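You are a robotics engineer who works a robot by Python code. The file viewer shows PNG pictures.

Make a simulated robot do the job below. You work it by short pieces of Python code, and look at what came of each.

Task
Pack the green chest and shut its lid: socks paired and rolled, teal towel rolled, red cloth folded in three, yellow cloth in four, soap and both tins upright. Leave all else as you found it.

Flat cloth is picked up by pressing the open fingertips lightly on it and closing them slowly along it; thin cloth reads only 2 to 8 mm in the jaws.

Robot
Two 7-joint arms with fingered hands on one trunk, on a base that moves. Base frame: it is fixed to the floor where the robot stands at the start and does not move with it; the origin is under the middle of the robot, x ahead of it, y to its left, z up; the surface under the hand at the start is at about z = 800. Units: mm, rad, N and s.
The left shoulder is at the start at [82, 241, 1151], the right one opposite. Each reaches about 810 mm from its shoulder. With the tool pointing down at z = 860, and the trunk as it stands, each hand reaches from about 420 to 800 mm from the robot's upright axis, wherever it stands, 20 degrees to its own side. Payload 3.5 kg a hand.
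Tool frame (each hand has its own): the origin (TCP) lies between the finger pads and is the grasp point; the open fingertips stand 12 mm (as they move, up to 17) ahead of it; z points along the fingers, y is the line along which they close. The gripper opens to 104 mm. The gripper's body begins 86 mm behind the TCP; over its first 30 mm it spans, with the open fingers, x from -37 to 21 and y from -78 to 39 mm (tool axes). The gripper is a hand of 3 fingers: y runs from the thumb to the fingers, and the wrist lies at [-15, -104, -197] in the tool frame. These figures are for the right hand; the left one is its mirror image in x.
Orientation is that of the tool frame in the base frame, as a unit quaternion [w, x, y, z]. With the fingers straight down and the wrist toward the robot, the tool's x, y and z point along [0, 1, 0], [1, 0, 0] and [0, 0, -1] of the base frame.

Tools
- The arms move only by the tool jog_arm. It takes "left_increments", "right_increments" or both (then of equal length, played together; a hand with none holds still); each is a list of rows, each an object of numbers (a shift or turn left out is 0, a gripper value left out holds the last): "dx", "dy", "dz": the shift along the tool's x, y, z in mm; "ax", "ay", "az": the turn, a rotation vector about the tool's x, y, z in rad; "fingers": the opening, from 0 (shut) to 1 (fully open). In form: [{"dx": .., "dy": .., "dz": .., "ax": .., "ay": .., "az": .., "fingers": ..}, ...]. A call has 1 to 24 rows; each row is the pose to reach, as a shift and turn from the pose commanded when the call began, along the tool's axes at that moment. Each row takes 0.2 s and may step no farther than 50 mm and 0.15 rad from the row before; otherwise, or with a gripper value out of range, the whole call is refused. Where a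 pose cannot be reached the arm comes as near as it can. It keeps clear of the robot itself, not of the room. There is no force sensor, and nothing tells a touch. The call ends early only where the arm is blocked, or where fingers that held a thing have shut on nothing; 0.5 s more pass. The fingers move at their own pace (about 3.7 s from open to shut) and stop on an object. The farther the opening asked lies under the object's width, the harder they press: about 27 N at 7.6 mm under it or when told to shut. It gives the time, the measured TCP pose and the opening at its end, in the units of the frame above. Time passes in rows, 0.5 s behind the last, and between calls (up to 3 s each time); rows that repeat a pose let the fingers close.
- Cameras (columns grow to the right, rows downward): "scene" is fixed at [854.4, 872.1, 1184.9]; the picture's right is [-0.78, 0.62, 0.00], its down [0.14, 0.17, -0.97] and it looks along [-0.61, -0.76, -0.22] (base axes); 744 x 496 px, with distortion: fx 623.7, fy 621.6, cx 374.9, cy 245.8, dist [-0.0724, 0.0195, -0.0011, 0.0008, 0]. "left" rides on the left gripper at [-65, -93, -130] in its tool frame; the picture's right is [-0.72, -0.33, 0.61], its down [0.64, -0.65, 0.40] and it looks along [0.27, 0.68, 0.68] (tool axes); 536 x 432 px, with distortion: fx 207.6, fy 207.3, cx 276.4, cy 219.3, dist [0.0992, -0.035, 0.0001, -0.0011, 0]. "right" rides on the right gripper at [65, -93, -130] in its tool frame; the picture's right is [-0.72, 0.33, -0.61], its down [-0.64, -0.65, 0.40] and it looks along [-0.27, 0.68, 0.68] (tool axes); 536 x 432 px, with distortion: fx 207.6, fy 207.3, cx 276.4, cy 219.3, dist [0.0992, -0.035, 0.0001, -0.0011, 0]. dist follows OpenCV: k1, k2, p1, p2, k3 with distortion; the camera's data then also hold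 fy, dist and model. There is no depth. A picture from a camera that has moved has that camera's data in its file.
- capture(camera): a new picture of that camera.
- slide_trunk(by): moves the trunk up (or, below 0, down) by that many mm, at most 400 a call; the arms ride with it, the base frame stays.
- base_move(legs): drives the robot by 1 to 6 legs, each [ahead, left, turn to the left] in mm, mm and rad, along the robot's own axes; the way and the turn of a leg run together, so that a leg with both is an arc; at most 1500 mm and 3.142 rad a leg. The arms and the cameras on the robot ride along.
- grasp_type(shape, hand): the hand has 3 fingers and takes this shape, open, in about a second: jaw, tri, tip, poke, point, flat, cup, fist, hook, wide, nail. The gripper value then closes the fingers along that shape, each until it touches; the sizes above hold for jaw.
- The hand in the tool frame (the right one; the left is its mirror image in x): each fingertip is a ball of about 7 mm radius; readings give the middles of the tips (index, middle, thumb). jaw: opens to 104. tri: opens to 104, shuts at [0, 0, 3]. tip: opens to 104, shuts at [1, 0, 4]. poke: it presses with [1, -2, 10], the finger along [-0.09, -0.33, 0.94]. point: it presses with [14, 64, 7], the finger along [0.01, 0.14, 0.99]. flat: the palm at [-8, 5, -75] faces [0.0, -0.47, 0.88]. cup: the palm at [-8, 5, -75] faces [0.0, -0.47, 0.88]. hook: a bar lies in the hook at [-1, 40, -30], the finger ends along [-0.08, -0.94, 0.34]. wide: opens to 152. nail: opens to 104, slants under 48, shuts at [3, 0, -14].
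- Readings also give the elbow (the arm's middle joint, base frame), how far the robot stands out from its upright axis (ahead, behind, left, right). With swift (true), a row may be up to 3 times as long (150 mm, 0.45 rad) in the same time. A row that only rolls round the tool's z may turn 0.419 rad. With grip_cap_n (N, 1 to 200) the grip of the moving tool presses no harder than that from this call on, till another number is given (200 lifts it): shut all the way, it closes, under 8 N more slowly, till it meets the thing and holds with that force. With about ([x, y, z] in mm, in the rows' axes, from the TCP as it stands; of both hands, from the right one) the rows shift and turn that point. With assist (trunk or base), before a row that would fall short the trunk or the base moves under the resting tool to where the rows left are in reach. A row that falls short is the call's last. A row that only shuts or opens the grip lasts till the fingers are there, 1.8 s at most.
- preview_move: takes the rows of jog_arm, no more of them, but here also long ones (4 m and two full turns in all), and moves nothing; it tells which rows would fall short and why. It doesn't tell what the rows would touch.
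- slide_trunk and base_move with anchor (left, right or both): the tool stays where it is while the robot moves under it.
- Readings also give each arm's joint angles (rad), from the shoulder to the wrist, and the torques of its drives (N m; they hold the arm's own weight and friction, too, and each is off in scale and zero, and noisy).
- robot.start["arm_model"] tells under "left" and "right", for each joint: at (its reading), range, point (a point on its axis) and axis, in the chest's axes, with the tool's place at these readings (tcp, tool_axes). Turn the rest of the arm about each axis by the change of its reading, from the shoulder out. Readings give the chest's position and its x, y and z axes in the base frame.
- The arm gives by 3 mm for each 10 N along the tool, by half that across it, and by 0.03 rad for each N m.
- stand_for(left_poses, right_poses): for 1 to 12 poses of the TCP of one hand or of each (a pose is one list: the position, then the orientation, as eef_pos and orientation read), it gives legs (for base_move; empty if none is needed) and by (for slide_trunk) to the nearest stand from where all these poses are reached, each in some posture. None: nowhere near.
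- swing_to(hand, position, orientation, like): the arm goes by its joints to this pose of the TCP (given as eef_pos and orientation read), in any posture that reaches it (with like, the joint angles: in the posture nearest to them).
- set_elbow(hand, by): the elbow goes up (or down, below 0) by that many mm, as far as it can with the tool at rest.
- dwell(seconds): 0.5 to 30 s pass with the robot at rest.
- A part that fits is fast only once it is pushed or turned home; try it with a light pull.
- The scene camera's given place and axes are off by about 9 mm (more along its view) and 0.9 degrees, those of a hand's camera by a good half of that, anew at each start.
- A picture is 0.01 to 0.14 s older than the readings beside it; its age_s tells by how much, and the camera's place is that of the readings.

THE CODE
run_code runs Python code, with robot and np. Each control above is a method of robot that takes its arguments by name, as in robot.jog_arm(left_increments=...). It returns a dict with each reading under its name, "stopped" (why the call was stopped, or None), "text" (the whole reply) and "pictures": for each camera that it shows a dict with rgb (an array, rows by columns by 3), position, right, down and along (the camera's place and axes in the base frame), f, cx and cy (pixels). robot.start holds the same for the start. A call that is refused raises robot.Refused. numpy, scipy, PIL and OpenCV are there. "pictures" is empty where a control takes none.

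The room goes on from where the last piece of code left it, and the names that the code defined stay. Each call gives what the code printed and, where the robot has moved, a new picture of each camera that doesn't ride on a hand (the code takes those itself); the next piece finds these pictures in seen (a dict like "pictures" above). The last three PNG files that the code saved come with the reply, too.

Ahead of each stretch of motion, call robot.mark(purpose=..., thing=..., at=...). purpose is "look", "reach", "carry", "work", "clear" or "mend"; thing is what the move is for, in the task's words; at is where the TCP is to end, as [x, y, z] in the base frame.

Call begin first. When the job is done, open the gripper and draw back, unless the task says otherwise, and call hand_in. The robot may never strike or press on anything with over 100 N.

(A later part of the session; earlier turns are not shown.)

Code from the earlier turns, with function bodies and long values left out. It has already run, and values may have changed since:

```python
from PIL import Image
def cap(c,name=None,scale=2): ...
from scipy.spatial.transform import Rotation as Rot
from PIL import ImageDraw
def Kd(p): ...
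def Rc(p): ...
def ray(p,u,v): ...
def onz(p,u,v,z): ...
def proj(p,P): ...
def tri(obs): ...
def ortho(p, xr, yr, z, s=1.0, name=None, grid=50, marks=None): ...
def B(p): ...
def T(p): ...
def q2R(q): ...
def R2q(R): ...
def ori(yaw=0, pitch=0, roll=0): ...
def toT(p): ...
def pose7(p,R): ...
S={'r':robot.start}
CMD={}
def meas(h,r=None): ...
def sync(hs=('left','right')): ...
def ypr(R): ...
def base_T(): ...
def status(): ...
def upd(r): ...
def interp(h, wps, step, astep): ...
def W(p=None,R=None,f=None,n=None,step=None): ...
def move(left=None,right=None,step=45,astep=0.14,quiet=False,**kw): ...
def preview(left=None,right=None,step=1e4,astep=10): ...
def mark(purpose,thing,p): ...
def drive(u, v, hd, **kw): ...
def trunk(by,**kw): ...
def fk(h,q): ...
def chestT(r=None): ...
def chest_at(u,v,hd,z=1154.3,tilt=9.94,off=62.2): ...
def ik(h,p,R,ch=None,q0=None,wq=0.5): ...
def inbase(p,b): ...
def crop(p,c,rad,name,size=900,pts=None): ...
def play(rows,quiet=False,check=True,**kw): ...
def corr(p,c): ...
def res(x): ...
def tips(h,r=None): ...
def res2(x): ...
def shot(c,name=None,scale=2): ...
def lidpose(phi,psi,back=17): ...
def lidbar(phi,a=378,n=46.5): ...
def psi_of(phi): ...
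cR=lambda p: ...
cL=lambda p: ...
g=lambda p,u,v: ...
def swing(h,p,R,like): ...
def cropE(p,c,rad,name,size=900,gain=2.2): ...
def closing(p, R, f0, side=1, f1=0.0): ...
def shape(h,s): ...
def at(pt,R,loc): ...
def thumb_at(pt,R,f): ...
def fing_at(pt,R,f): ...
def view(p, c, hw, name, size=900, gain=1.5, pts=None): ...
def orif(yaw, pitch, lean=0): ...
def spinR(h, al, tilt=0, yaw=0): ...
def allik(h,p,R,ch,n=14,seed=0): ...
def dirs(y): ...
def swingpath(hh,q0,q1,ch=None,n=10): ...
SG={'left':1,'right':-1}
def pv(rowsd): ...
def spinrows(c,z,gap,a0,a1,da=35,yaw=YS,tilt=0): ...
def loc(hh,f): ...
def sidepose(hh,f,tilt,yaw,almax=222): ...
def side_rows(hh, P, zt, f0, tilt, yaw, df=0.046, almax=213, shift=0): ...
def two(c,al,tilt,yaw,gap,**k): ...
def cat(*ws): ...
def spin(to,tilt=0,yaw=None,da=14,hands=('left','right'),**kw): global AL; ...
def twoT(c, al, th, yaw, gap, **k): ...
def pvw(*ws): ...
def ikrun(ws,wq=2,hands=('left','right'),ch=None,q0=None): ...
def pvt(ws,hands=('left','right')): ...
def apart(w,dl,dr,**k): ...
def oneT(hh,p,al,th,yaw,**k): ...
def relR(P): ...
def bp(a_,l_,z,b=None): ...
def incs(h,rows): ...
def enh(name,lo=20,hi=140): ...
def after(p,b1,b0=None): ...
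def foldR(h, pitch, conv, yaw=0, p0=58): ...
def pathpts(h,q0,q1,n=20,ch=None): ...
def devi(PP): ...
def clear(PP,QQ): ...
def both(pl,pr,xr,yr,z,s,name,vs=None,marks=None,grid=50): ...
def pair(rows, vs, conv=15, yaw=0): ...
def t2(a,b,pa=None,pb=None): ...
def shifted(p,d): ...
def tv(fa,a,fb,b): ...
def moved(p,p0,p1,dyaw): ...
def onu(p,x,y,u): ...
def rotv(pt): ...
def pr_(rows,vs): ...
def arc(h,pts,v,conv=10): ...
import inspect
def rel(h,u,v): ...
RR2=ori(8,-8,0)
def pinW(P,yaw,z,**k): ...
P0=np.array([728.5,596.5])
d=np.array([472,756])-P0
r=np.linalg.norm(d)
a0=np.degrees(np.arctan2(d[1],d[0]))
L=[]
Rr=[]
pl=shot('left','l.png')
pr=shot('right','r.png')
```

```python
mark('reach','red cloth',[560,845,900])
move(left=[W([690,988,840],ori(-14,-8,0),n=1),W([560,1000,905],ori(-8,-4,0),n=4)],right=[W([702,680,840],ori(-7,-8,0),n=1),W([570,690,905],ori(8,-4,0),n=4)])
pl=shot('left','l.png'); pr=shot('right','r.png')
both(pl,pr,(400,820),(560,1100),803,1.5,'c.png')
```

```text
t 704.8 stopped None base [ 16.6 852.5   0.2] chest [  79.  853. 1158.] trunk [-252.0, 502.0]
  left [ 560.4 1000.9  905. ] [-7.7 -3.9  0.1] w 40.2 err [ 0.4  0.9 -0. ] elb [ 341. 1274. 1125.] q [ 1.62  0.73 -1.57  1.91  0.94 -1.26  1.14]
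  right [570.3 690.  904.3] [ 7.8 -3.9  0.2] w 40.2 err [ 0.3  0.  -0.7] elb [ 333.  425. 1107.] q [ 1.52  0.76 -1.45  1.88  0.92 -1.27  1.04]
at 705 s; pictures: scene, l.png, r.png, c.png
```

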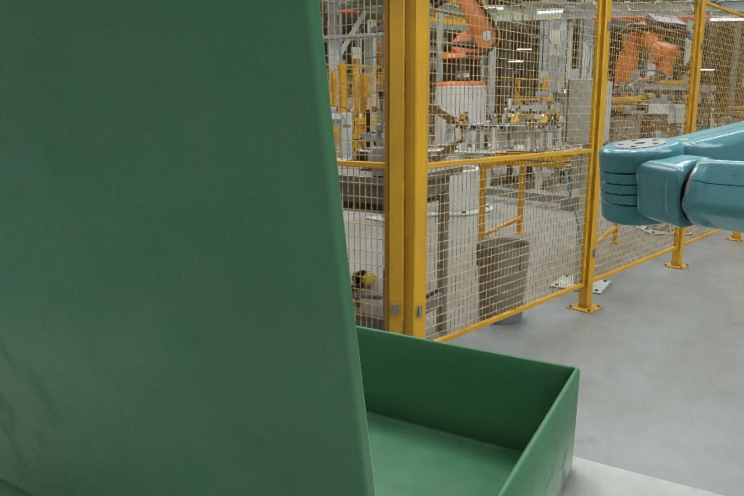

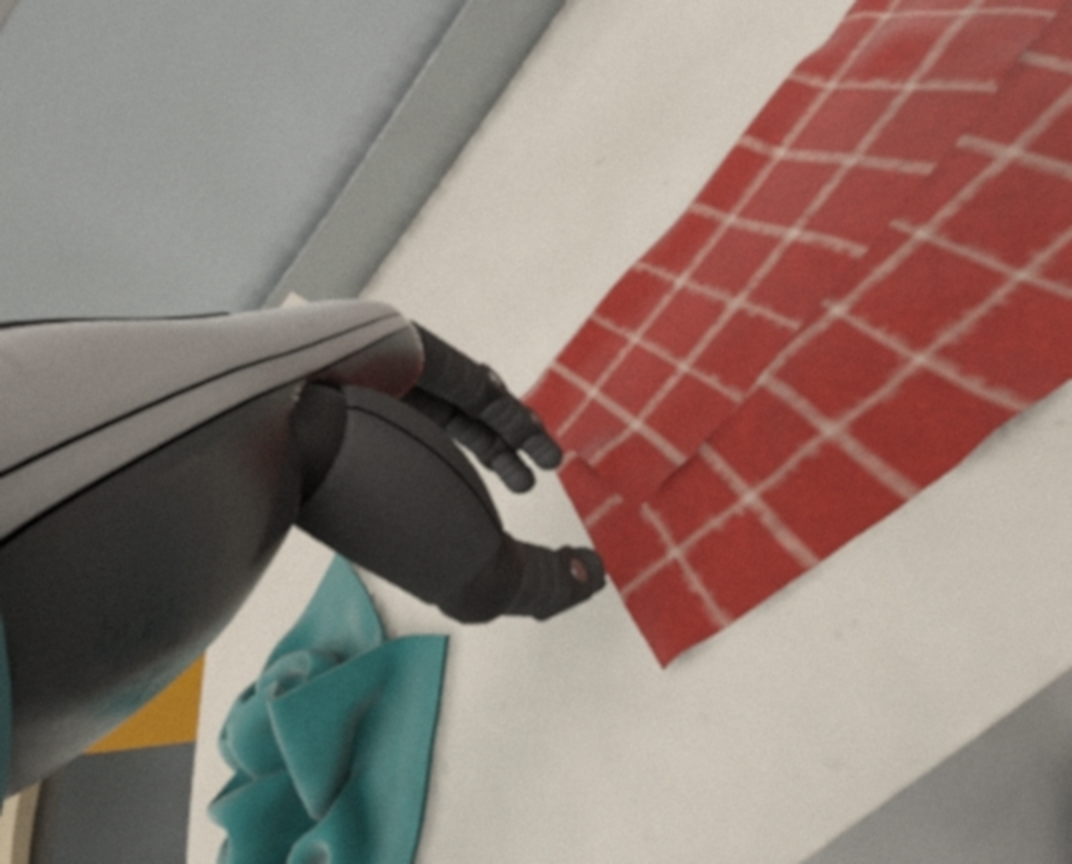

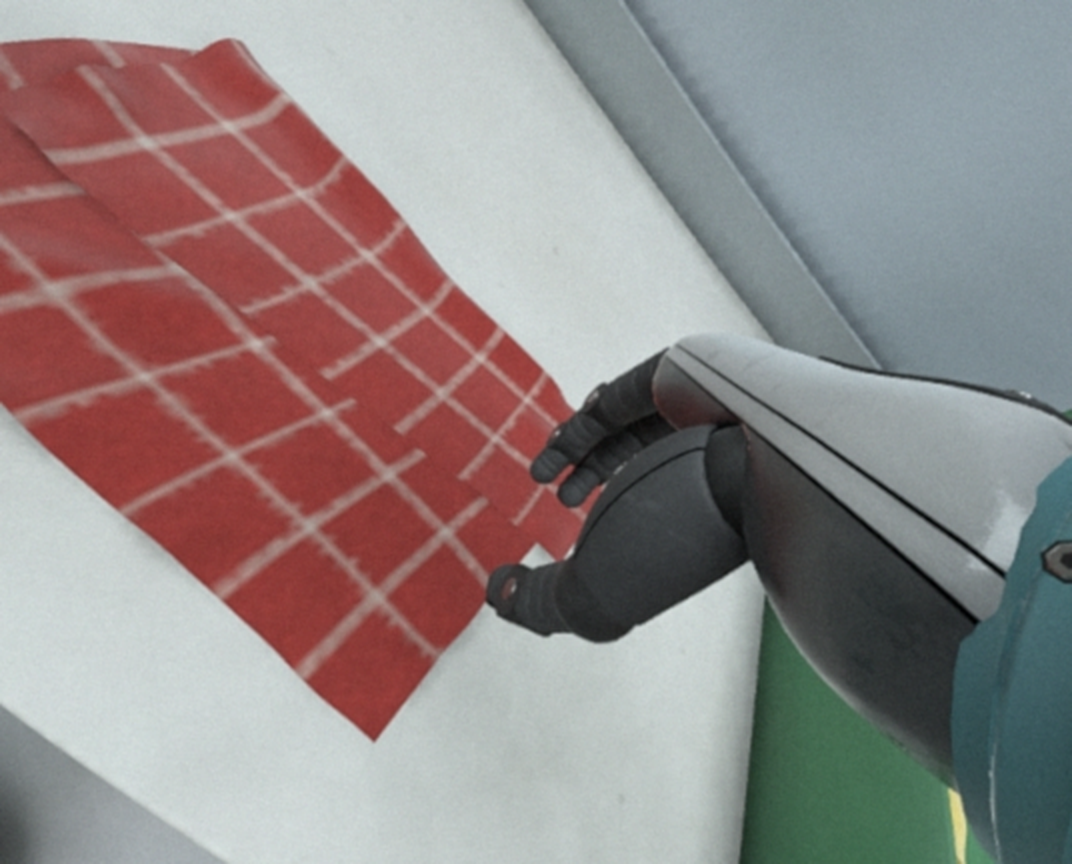

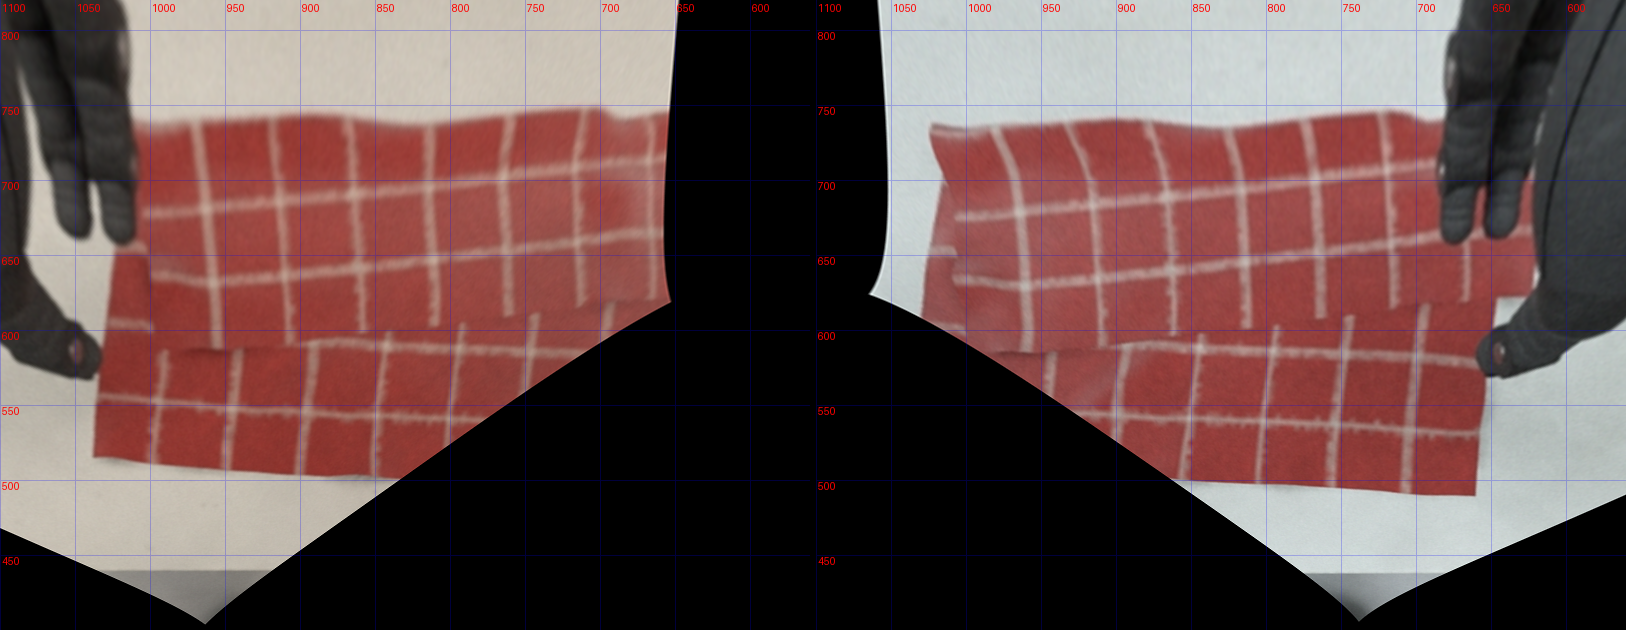

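```python
mark('work','red cloth',[472,848,811])
RL=ori(-8,1.2,0);RR=ori(8,1.2,0)
move(left=[W([571,1000,830],RL,n=2),W([571,1000,811.3],RL,n=2),W([470,1003,811.3],ori(-4.5,1.2,0),n=5)],right=[W([550,692,830],RR,n=2),W([550,692,811.3],RR,n=2),W([469,694,811.3],ori(11.5,1.2,0),n=5)])
pl=shot('left'); pr=shot('right')
both(pl,pr,(340,720),(560,1100),803,1.5,'c.png')
```

```text
t 707.2 stopped None base [ 16.6 852.5   0.2] chest [  80.  853. 1157.] trunk [-252.0, 502.0]
  left [ 469.7 1003.   812.2] [-4.5  1.4 -0.2] w 39.4 err [-0.3 -0.   0.9] elb [ 306. 1296. 1064.] q [ 1.35  0.82 -1.7   2.23  0.42 -1.33  1.52]
  right [469.2 694.6 811.4] [11.4  1.3  0.2] w 41.3 err [0.2 0.6 0.1] elb [ 283.  394. 1053.] q [ 1.24  0.9  -1.58  2.23  0.43 -1.22  1.32]
at 707 s; pictures: scene, c.png
```

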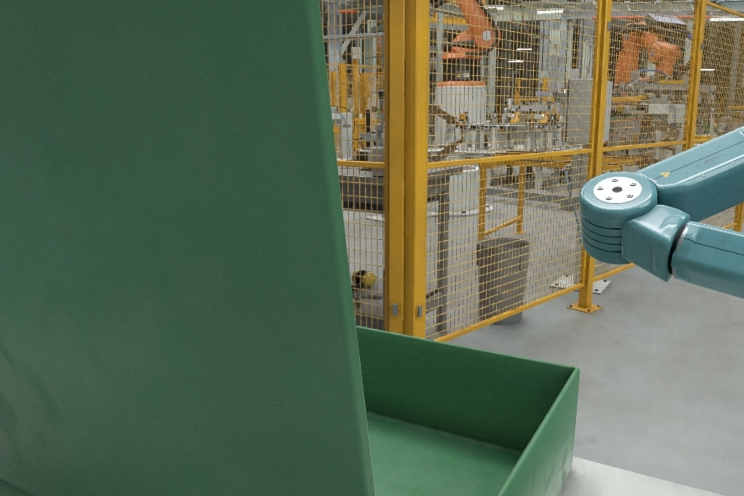

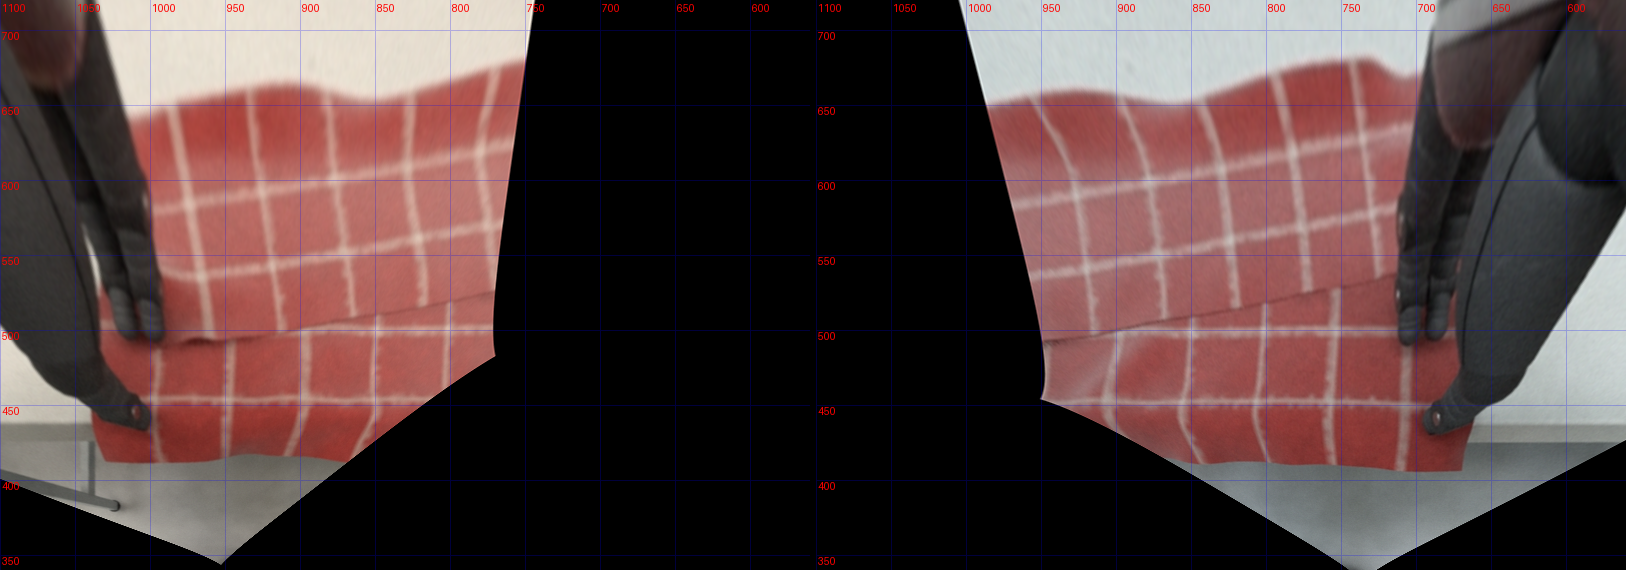

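```python
mark('reach','red cloth',[428,850,803])
VS={'left':1007,'right':692};CV=4
pp=pair([(455,835,8,dict(f=.45,n=2)),(410,845,32,dict(n=3)),(385,822,54,dict(n=3)),(392,799,65,dict(n=2)),(433,799,65,dict(n=3))],VS,conv=CV)
print(pvt([{h:pp[h][i] for h in SG} for i in range(5)]))
move(**pp)
print(tips('left').round(),tips('right').round())
pl=shot('left','l.png'); pr=shot('right','r.png')
```

```text
every row is in reach
t 710.5 stopped None base [ 16.6 852.5   0.2] chest [  79.  853. 1158.] trunk [-252.0, 502.0]
  left [ 433.1 1007.6  799.1] [-4.9 64.9  1.4] w 46.4 err [0.1 0.6 0.1] elb [ 218. 1271.  940.] q [ 0.71  0.72 -1.88  1.88 -1.39 -1.67  2.03]
  right [432.9 692.2 798.2] [ 4.8 65.2 -0.9] w 47.2 err [-0.1  0.2 -0.8] elb [211. 429. 941.] q [ 0.68  0.74 -1.85  1.88 -1.41 -1.64  2.05]
[[ 450. 1000.  825.]
 [ 450. 1018.  825.]
 [ 423. 1009.  769.]] [[448. 699. 823.]
 [450. 683. 825.]
 [422. 691. 767.]]
at 711 s; pictures: scene, l.png, r.png
```

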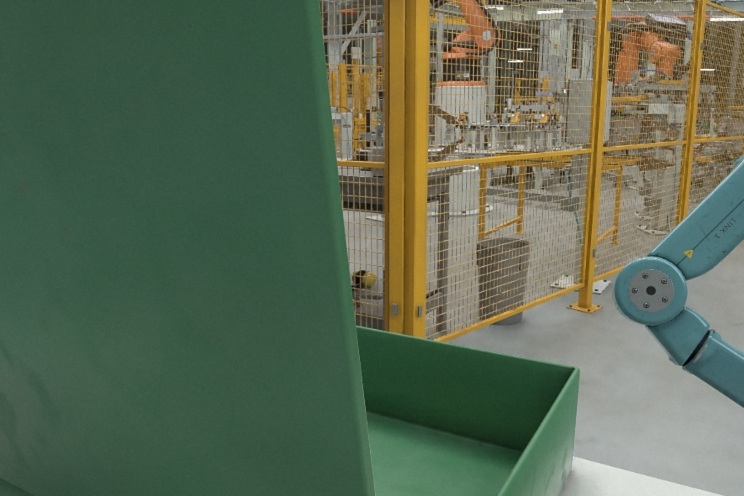

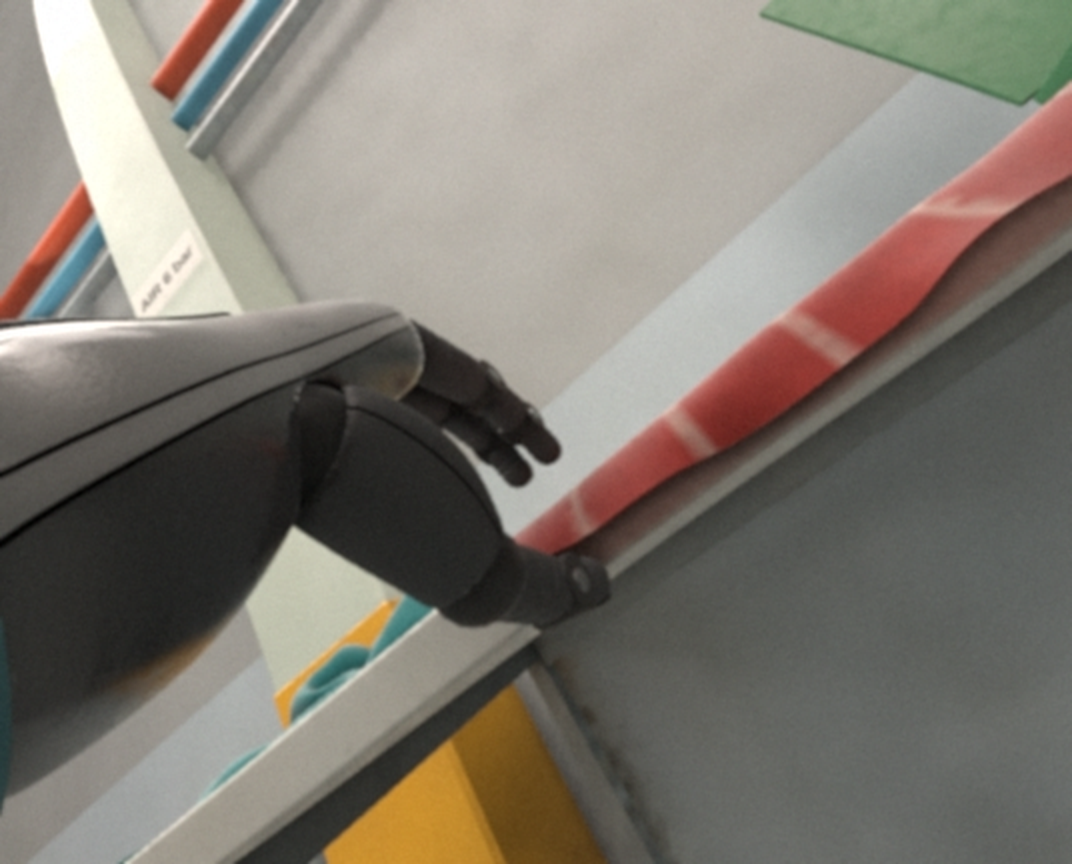

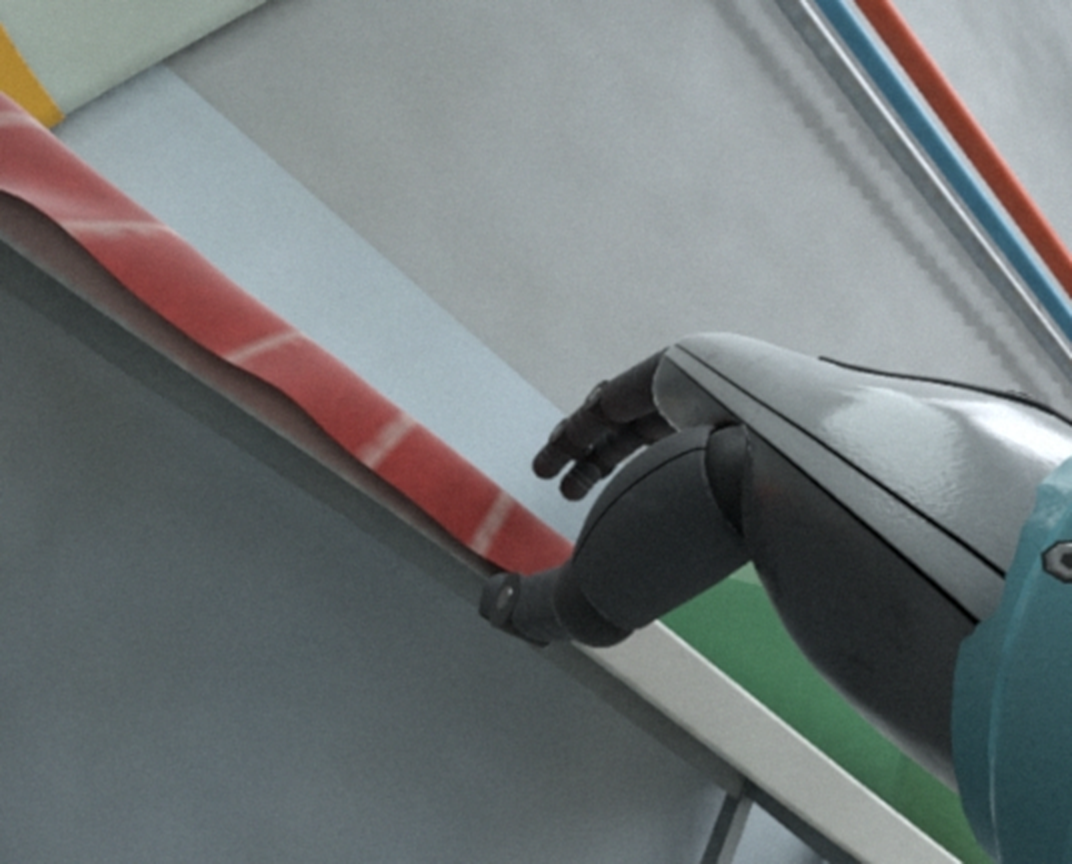

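```python
move(**pair([(432,802,65,dict(f=.3,n=3)),(428.5,804,65,dict(f=.15,n=3)),(424.5,805,65,dict(f=0,n=3)),(424.5,805,65,dict(f=0,n=3))],VS,conv=CV),grip_cap_n=10)
mark('carry','red cloth',[440,850,900])
move(**pair([(424,830,58,dict(n=2)),(440,900,30,dict(n=4))],VS,conv=CV))
pl=shot('left','l.png'); pr=shot('right','r.png')
```

```text
t 713.5 stopped None base [ 16.6 852.5   0.2] chest [  79.  853. 1158.] trunk [-252.0, 502.0]
  left [ 424.6 1007.1  804.8] [-4.9 65.   1.3] w 0.0 err [ 0.1  0.1 -0.2] elb [ 214. 1275.  941.] q [ 0.7   0.73 -1.89  1.92 -1.4  -1.68  2.  ]
  right [424.9 691.8 804.3] [ 4.8 65.2 -1. ] w 0.0 err [ 0.4 -0.2 -0.7] elb [207. 425. 942.] q [ 0.68  0.76 -1.85  1.92 -1.43 -1.66  2.02]
PREVIEW (N=6,k=1): left hand would fall short: row 5, 6 (row 5: joint 4 at its end (1 is at the shoulder); short by 4.0 mm and 0.017 rad; the last pose is in reach with the trunk moved by 50.0 mm; with assist the robot looks for a place from which the rows are in reach)
right hand would fall short: row 5, 6 (row 5: joint 4 at its end (1 is at the shoulder); short by 4.0 mm and 0.017 rad; the last pose is in reach with the trunk moved by 50.0 mm; with assist the robot looks for a place from which the rows are in reach)
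left fingertips at the last pose, as now bent (base frame): [[78.0, 1089.0, 898.0], [72.0, 1107.0, 897.0], [69.0, 1095.0, 893.0]]
right fingertips at the last pose, as now bent (base frame): [[183.0, 807.0, 897.0], [188.0, 791.0, 895.0], [176.0, 797.0, 890.0]]
Traceback (most recent call last):
  File "code283", line 3, in <module>
    move(**pair([(424,830,58,dict(n=2)),(440,900,30,dict(n=4))],VS,conv=CV))
    ~~~~^^^^^^^^^^^^^^^^^^^^^^^^^^^^^^^^^^^^^^^^^^^^^^^^^^^^^^^^^^^^^^^^^^^^
  File "code4", line 69, in move
    return play(rows,quiet,**kw)
  File "code17", line 12, in play
    print('PREVIEW (N=%d,k=%d):'%(N,k),t);raise RuntimeError('would fall short')
                                          ^^^^^^^^^^^^^^^^^^^^^^^^^^^^^^^^^^^^^^
RuntimeError: would fall short
at 714 s; pictures: scene
```

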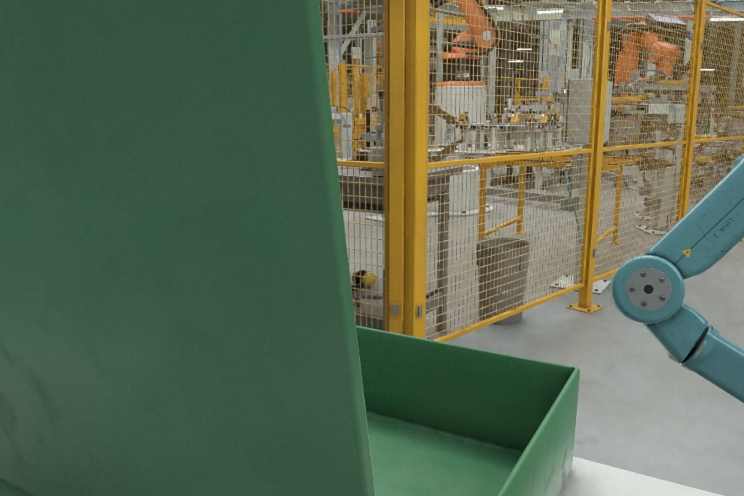

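```python
import time
def sim2d(paths,Lf=365,c=19,mu=.5,muc=.55,th=2.2,N=50,dt=1.2e-4,snaps=(),x0=None,damp=4):
    # paths: list of arrays [t,u,z,ang]; ang: direction in which the cloth leaves the grip, deg from straight down (+ = toward +u)
    Bn=len(paths);h=Lf/N;g=9810.;kb=g*c**3/h;ks=1.2e9/h;m=h
    Tn=max(p[-1,0] for p in paths);ts=np.arange(0,Tn,dt)
    PP=np.array([[np.interp(ts,p[:,0],p[:,i]) for i in(1,2,3)] for p in paths])
    k=int(.15/dt);PP=np.array([[np.convolve(np.r_[np.full(k,a[0]),a],np.ones(k)/k,'valid')[:len(ts)] for a in b] for b in PP])
    Z=PP[:,0]+1j*PP[:,1];Dn=-1j*np.exp(1j*np.radians(PP[:,2]))
    x=Z[:,:1]-1j*h*(np.arange(N+2)-1)[None] if x0 is None else x0.copy();v=np.zeros_like(x);out={}
    I,J=np.meshgrid(np.arange(N+2),np.arange(N+1),indexing='ij');far=np.abs(I-J-.5)>2.6
    for it in range(len(ts)):
        x[:,1]=Z[:,it];x[:,0]=Z[:,it]-h*Dn[:,it];v[:,:2]=0
        e=np.diff(x);l=np.abs(e);t=e/l;F=np.full_like(x,-1j*g*m);f=(ks*(l-h)+2e3*(np.diff(v)*t.conj()).real)*t
        a=np.angle(t[:,1:]/t[:,:-1]);M=kb*a;Q=np.zeros(e.shape);Q[:,:-1]-=M;Q[:,1:]+=M;f=f+Q*1j*t/l
        F[:,:-1]+=f;F[:,1:]-=f
        if it%25==0:
            d=np.abs(x[:,:,None]-(x[:,None,:-1]+e[:,None]/2));b_,i_,j_=np.nonzero((d<h*.6+th+2)&far)
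        if len(b_):
            r=(x[b_,i_]-x[b_,j_])/e[b_,j_];s=r.real;n=r.imag*l[b_,j_];ok=(s>=0)&(s<1)&(np.abs(n)<th)
            if ok.any():
                b,i,j,s,n=b_[ok],i_[ok],j_[ok],s[ok],n[ok];tt=t[b,j];vr=(v[b,i]-v[b,j]*(1-s)-v[b,j+1]*s)*tt.conj()
                fn=np.maximum(1.5e6*(th-np.abs(n))-1.5e3*vr.imag*np.sign(n),0);ft=-np.clip(vr.real*1.2e4,-muc*fn,muc*fn);ff=(ft+1j*np.sign(n)*fn)*tt
                np.add.at(F,(b,i),ff);np.add.at(F,(b,j),-ff*(1-s));np.add.at(F,(b,j+1),-ff*s)
        v+=dt*(F/m-damp*v)
        pen=np.maximum(-(x.imag-th/2)/dt-v.imag,0);v=v+1j*pen-np.clip(v.real,-mu*pen,mu*pen)
        x+=dt*v
        for s_ in snaps:
            if it==int(s_/dt):out[s_]=x.copy()
    out['end']=x;return out
def plot2d(outs,name,xr=(-60,200),zr=(-10,290),sc=1.6):
    Bn=len(outs['end']);w=int((xr[1]-xr[0])*sc);hh=int((zr[1]-zr[0])*sc);I=Image.new('RGB',(w*min(Bn,4),hh*((Bn+3)//4)),'white');d=ImageDraw.Draw(I)
    for b in range(Bn):
        ox,oy=w*(b%4),hh*(b//4)
        for gx in range(0,xr[1],60): d.line([(ox+(gx-xr[0])*sc,oy),(ox+(gx-xr[0])*sc,oy+hh)],fill=(220,220,220))
        for (k,X),col in zip(outs.items(),['gray','blue','green','orange','purple','cyan'][:len(outs)-1]+['red']):
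            d.line([(ox+(p.real-xr[0])*sc,oy+(zr[1]-p.imag)*sc) for p in X[b,1:]],fill=col,width=1)
    I.save(name)
def zrep(X,Lf=365,g=17):
    for x in X:
        x=x[1:];h=Lf/(len(x)-1);s=np.arange(len(x))*h+g;u=x.real
        i2=np.argmin(np.where((s>60)&(s<190),u,1e9));i1=np.argmax(np.where((s>190)&(s<330),u,-1e9))
        print('free edge %.0f  crease1 %.0f crease2 %.0f top edge %.0f | layers bottom %.0f mid %.0f top %.0f'%(u[-1],u[i1],u[i2],u[0]+g+4,Lf+g-s[i1],s[i1]-s[i2],s[i2]))
def zpath(u1,z1,u2,z2,u3,u0=0):
    return np.array([[0,u0,372,0],[.4,u0+22,350,0],[1.4,u1,z1,0],[1.6,u1,z1,0],[2.8,u2,z2,0],[3,u2,z2,0],[3.6,(u2+u3)/2+5,z2/2+16,-10],[4.2,u3,20,-20],[4.6,u3,20,-20]],float)
t0=time.time()
PS=[zpath(120,245,0,120,100),zpath(130,245,-10,120,100),zpath(140,255,-20,135,100),zpath(120,260,0,140,100)]
o=sim2d(PS,snaps=(1.6,2.2,3.0,3.6));print(time.time()-t0);zrep(o['end']);plot2d(o,'a.png')
```

```text
2.591290235519409
free edge -1  crease1 130 crease2 13 top edge 121 | layers bottom 139 mid 124 top 119
free edge -1  crease1 127 crease2 10 top edge 121 | layers bottom 131 mid 131 top 119
free edge -1  crease1 117 crease2 -1 top edge 121 | layers bottom 124 mid 124 top 134
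free edge -1  crease1 121 crease2 3 top edge 121 | layers bottom 124 mid 131 top 126
at 714 s; pictures: a.png
```

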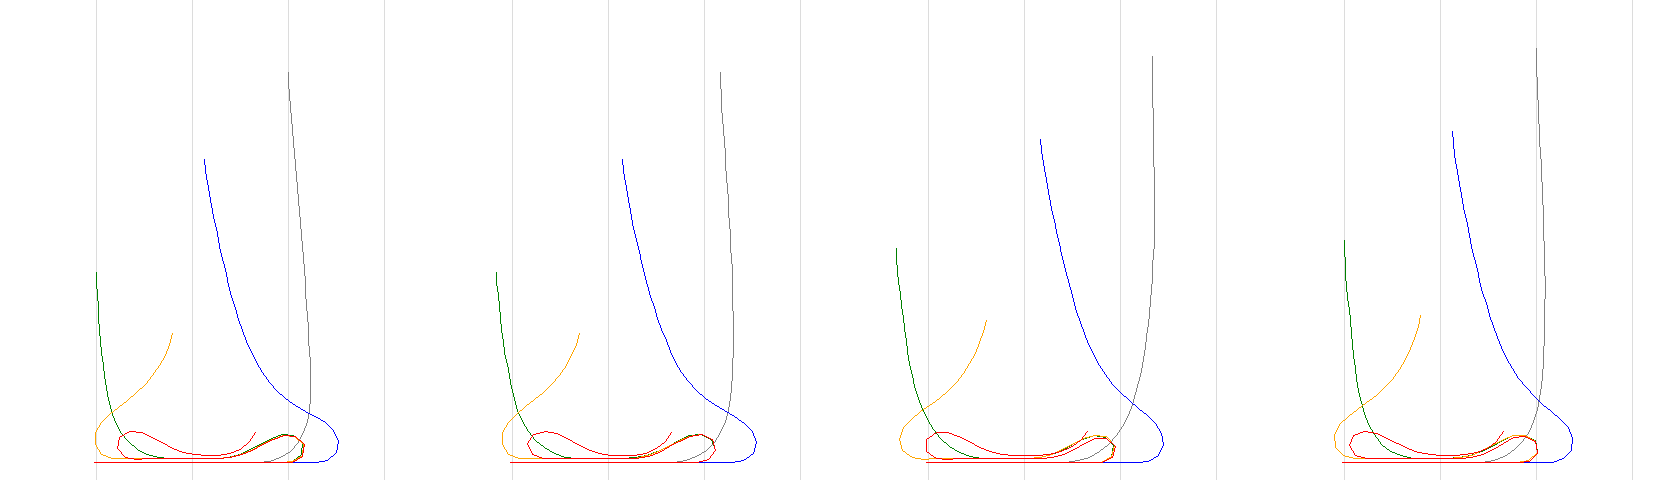

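```python
mark('carry','red cloth',[525,850,1325])
pp=pair([(426,830,58,dict(n=2)),(500,900,35,dict(n=4)),(560,1050,18,dict(n=5)),(560,1200,10,dict(n=5)),(530,1325,10,dict(n=5))],VS,conv=CV)
print(pvt([{h:pp[h][i] for h in SG} for i in range(5)]))
move(**pp)
pl=shot('left','l.png'); pr=shot('right','r.png')
```

```text
every row is in reach
t 718.5 stopped None base [ 16.5 852.5   0.2] chest [  79.  853. 1159.] trunk [-252.0, 502.0]
  left [ 530.4 1006.9 1324.9] [-2.1  9.8 -2.9] w 0.0 err [ 0.4 -0.1 -0.1] elb [ 315. 1232. 1316.] q [ 2.34  0.56 -1.18  1.53  1.41 -1.78  0.92]
  right [ 530.4  691.5 1323.8] [ 2.1 10.   3.3] w 0.0 err [ 0.4 -0.5 -1.2] elb [ 316.  469. 1310.] q [ 2.31  0.58 -1.14  1.55  1.4  -1.79  0.91]
at 719 s; pictures: scene, l.png, r.png
```

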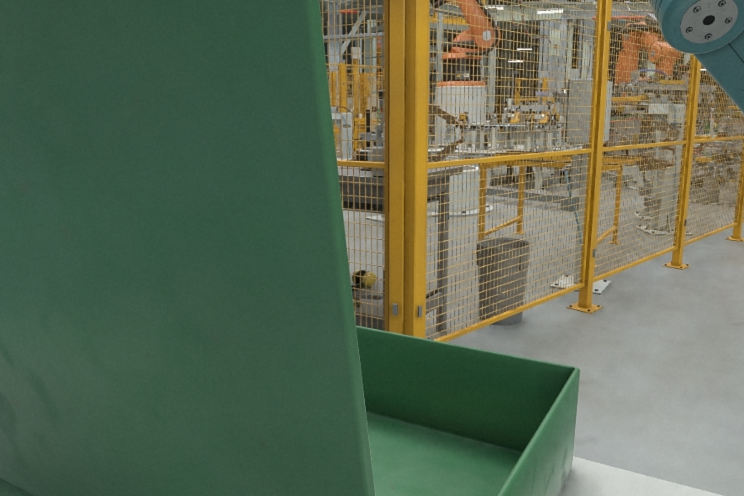

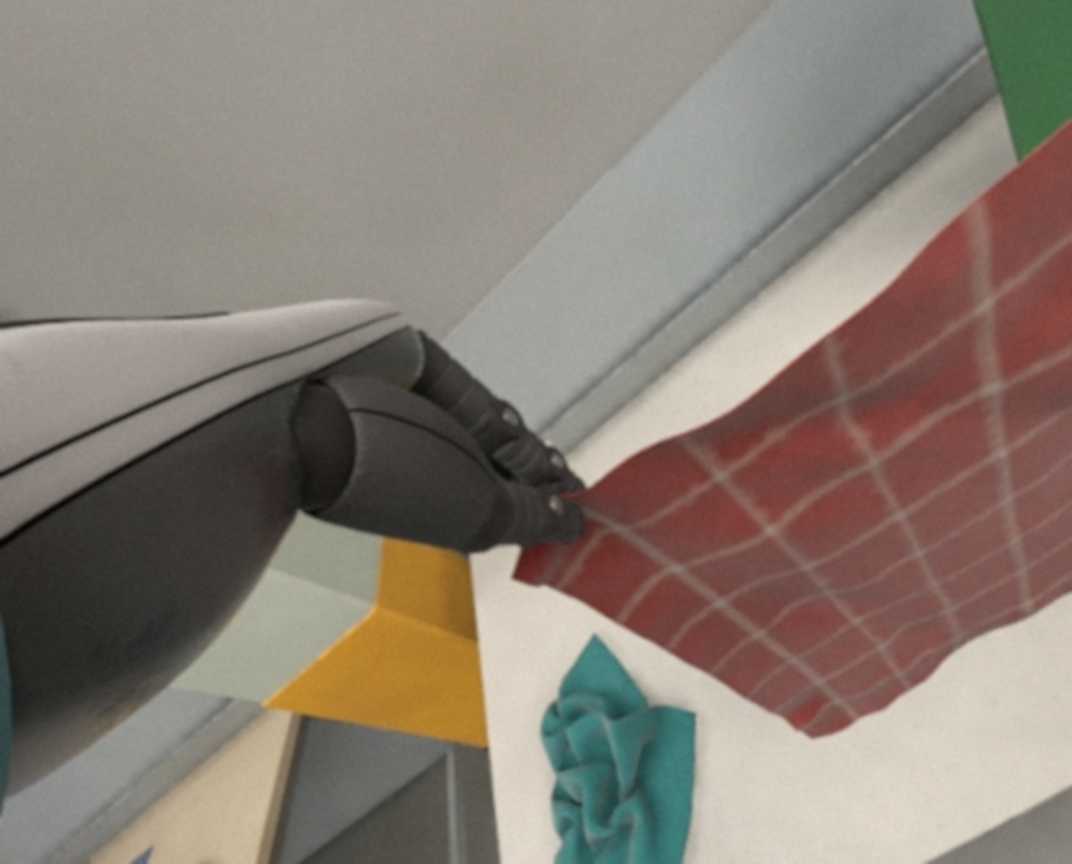

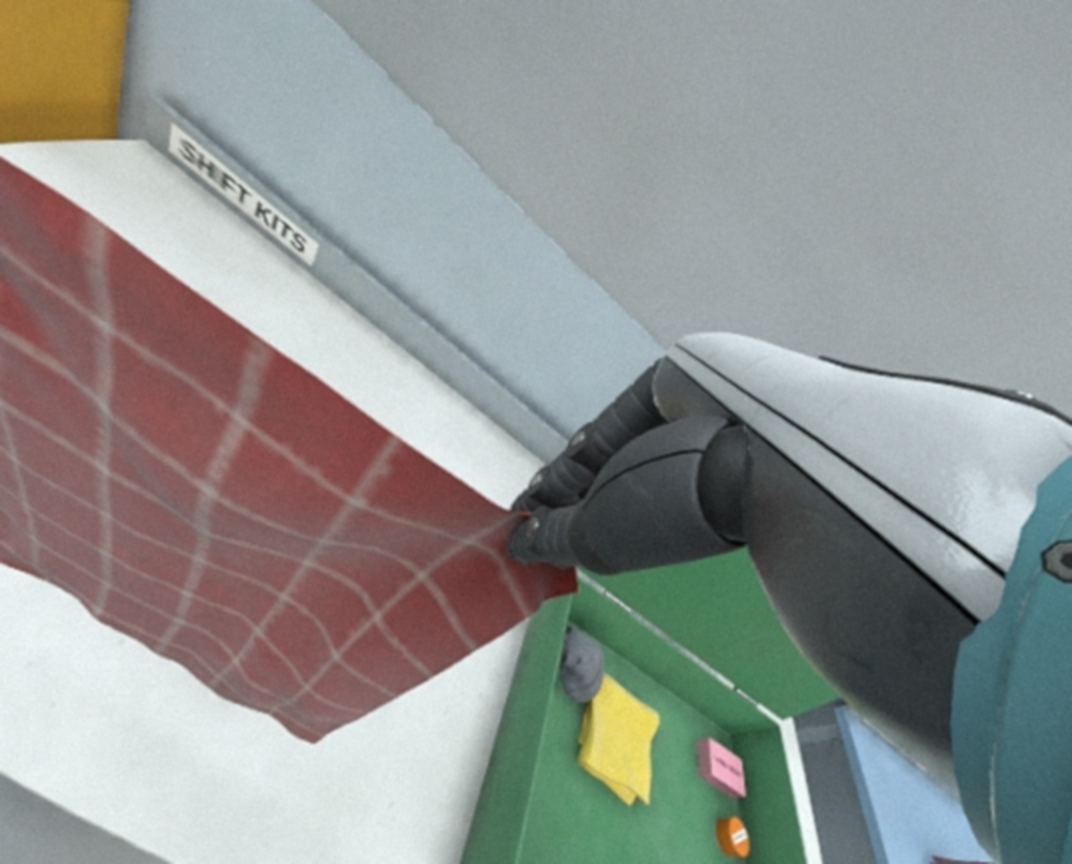

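```python
print(t2((1030,607),(100,612)))
for px,p in (((815,738),pl),((315,742),pr)): print([onz(p,px[0]/2,px[1]/2,z).round() for z in (945,960)])
for px,p in (((592,490),pl),((683,437),pl),((520,510),pr),((395,435),pr)): print(onu(p,px[0]/2,px[1]/2,529).round())
ortho(pl,(430,900),(1100,1560),806,2,'a.png')
mark('carry','red cloth',[530,180,1325])
drive(16,165,2.0)
pl=shot('left','l.png'); pr=shot('right','r.png')
```

```text
(array([516., 846., 985.]), [array([-2.7, -2.2]), array([-2.6,  2.1])])
[array([ 516., 1029.,  945.]), array([ 512., 1027.,  960.])]
[array([522., 652., 945.]), array([519., 655., 960.])]
[ 529.  991. 1437.]
[ 529.  979. 1434.]
[ 529.  821. 1343.]
[ 529.  840. 1339.]
t 723.0 stopped None base [ 16.5 182.5   2.1] chest [  78.  186. 1159.] trunk [-253.0, 501.0]
  left [ 523.3  355.8 1324.9] [-0.1  9.8 -2.9] w 0.0 err [0. 0. 0.] elb [ 300.  574. 1316.] q [ 2.34  0.56 -1.17  1.53  1.41 -1.78  0.92]
  right [ 534.4   40.2 1323.6] [ 4.1 10.1  3.3] w 0.0 err [0. 0. 0.] elb [ 328. -190. 1310.] q [ 2.31  0.58 -1.14  1.55  1.4  -1.79  0.91]
at 723 s; pictures: scene, a.png, l.png, r.png
```

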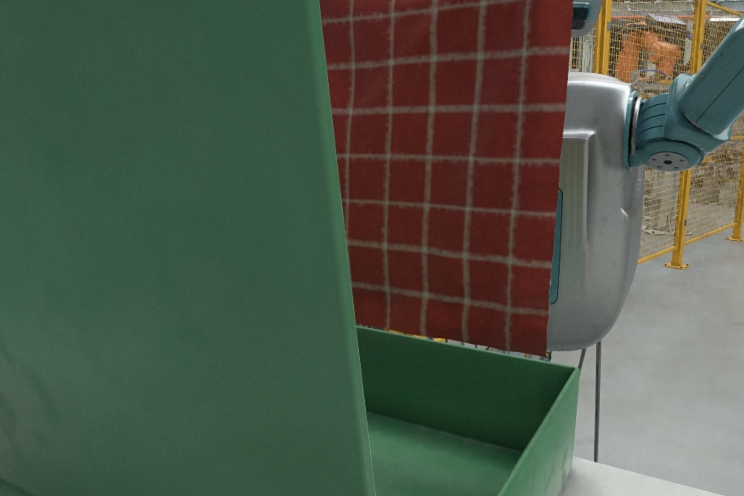

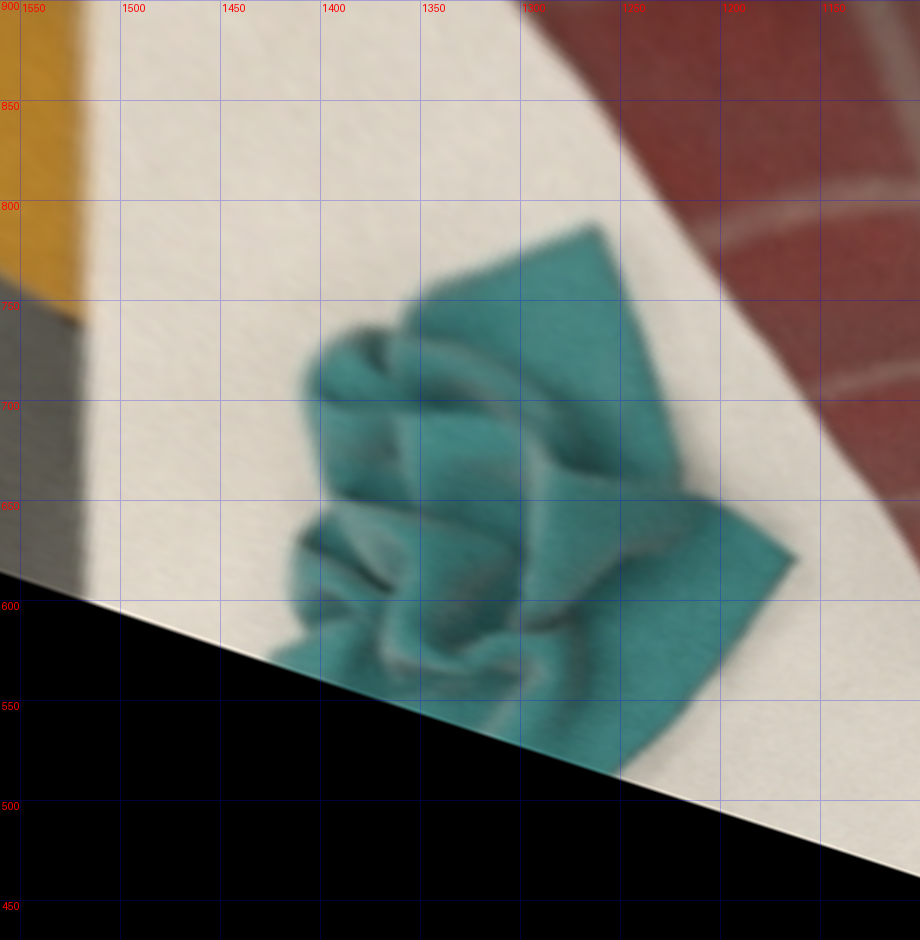

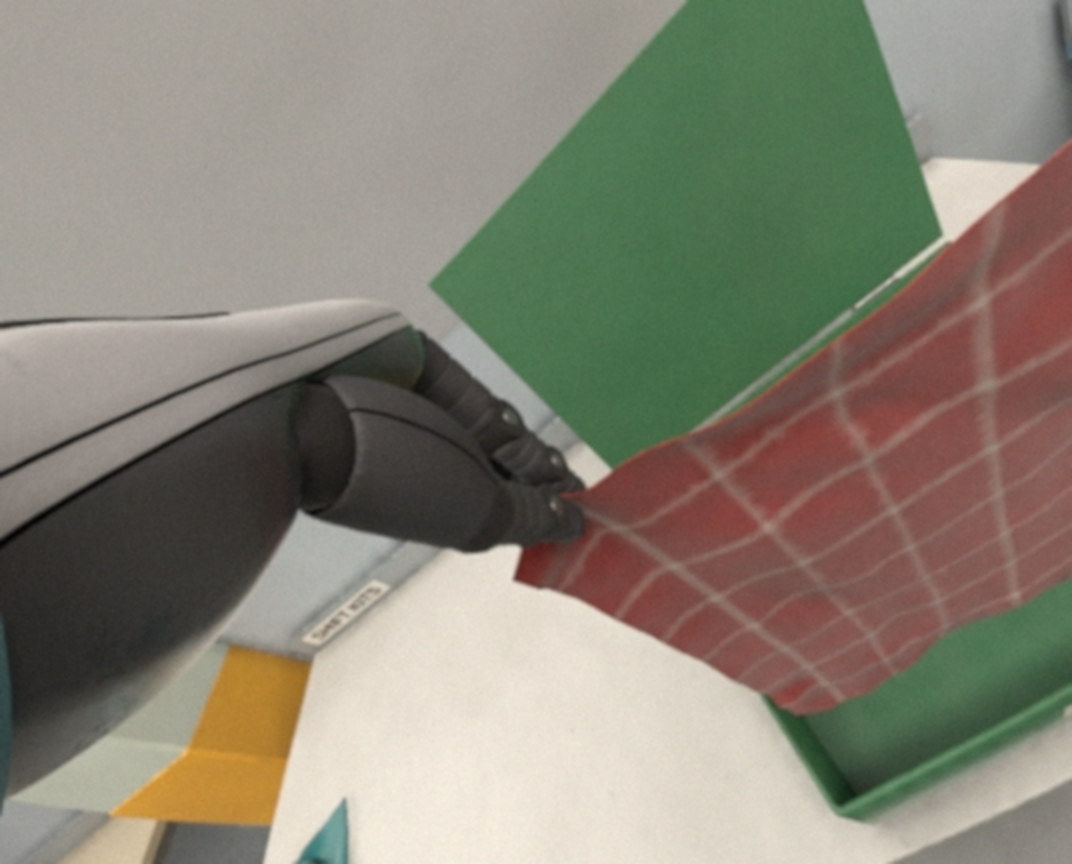

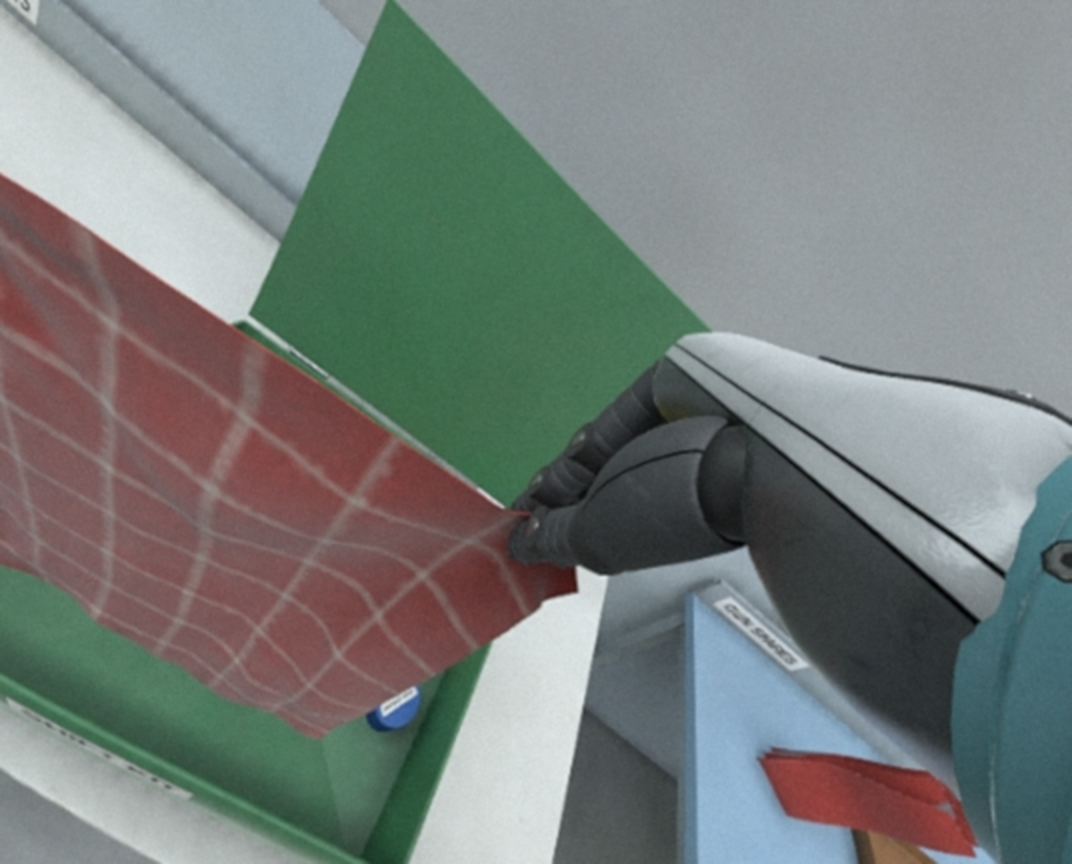

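```python
print('FL',onz(pl,843/2,817/2,923).round(),'FR',onz(pr,405/2,862/2,923).round(),'blue',onz(pr,393/2,705/2,830).round())
ps=shot('scene');print('scene corner',onu(ps,547,356,520).round(),onz(ps,578,368,923).round())
Rz=Rot.from_euler('z',2.1,degrees=True).as_matrix();HS=157.8
def zrow(u,z,pt,**k):
    # u along the chest's depth, measured on the line through the cloth's middle
    c=np.array([522,181,0.])+Rz@[u-522,0,0]
    return {h:W(c+Rz@[0,SG[h]*HS,0]+[0,0,z],foldR(h,pt,CV,2.1),**k) for h in SG}
def zmove(rows,**kw):
    ws=[zrow(u,z,pt,**k) for u,z,pt,k in rows];return move(**{h:[w[h] for w in ws] for h in SG},**kw)
print(pvt([zrow(*a) for a in [(522,1250,8),(522,1182,5),(642,1069,0),(522,949,0),(578,896,-10),(622,828,-20)]]))
zmove([(522,1300,9,dict(n=2)),(522,1190,5,dict(n=5))])
pl=shot('left','l.png'); pr=shot('right','r.png')
```

```text
FL [463. 396. 923.] FR [ 498. -133.  923.] blue [620. -75. 830.]
scene corner [ 520.   35. 1106.] [473. 399. 923.]
every row is in reach
t 728.7 stopped None base [ 16.5 182.2   2.1] chest [  78.  186. 1159.] trunk [-253.0, 501.0]
  left [ 516.9  338.6 1189.7] [-0.   5.1 -3.1] w 0.0 err [ 0.6 -0.1 -0.3] elb [ 315.  604. 1255.] q [ 2.11  0.68 -1.25  1.91  1.36 -1.68  1.18]
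  right [ 527.7   23.3 1190. ] [4.2 5.3 3.2] w 0.0 err [-0.1  0.  -0. ] elb [ 328. -243. 1239.] q [ 2.06  0.8  -1.19  1.94  1.37 -1.68  1.08]
at 729 s; pictures: scene, l.png, r.png
```

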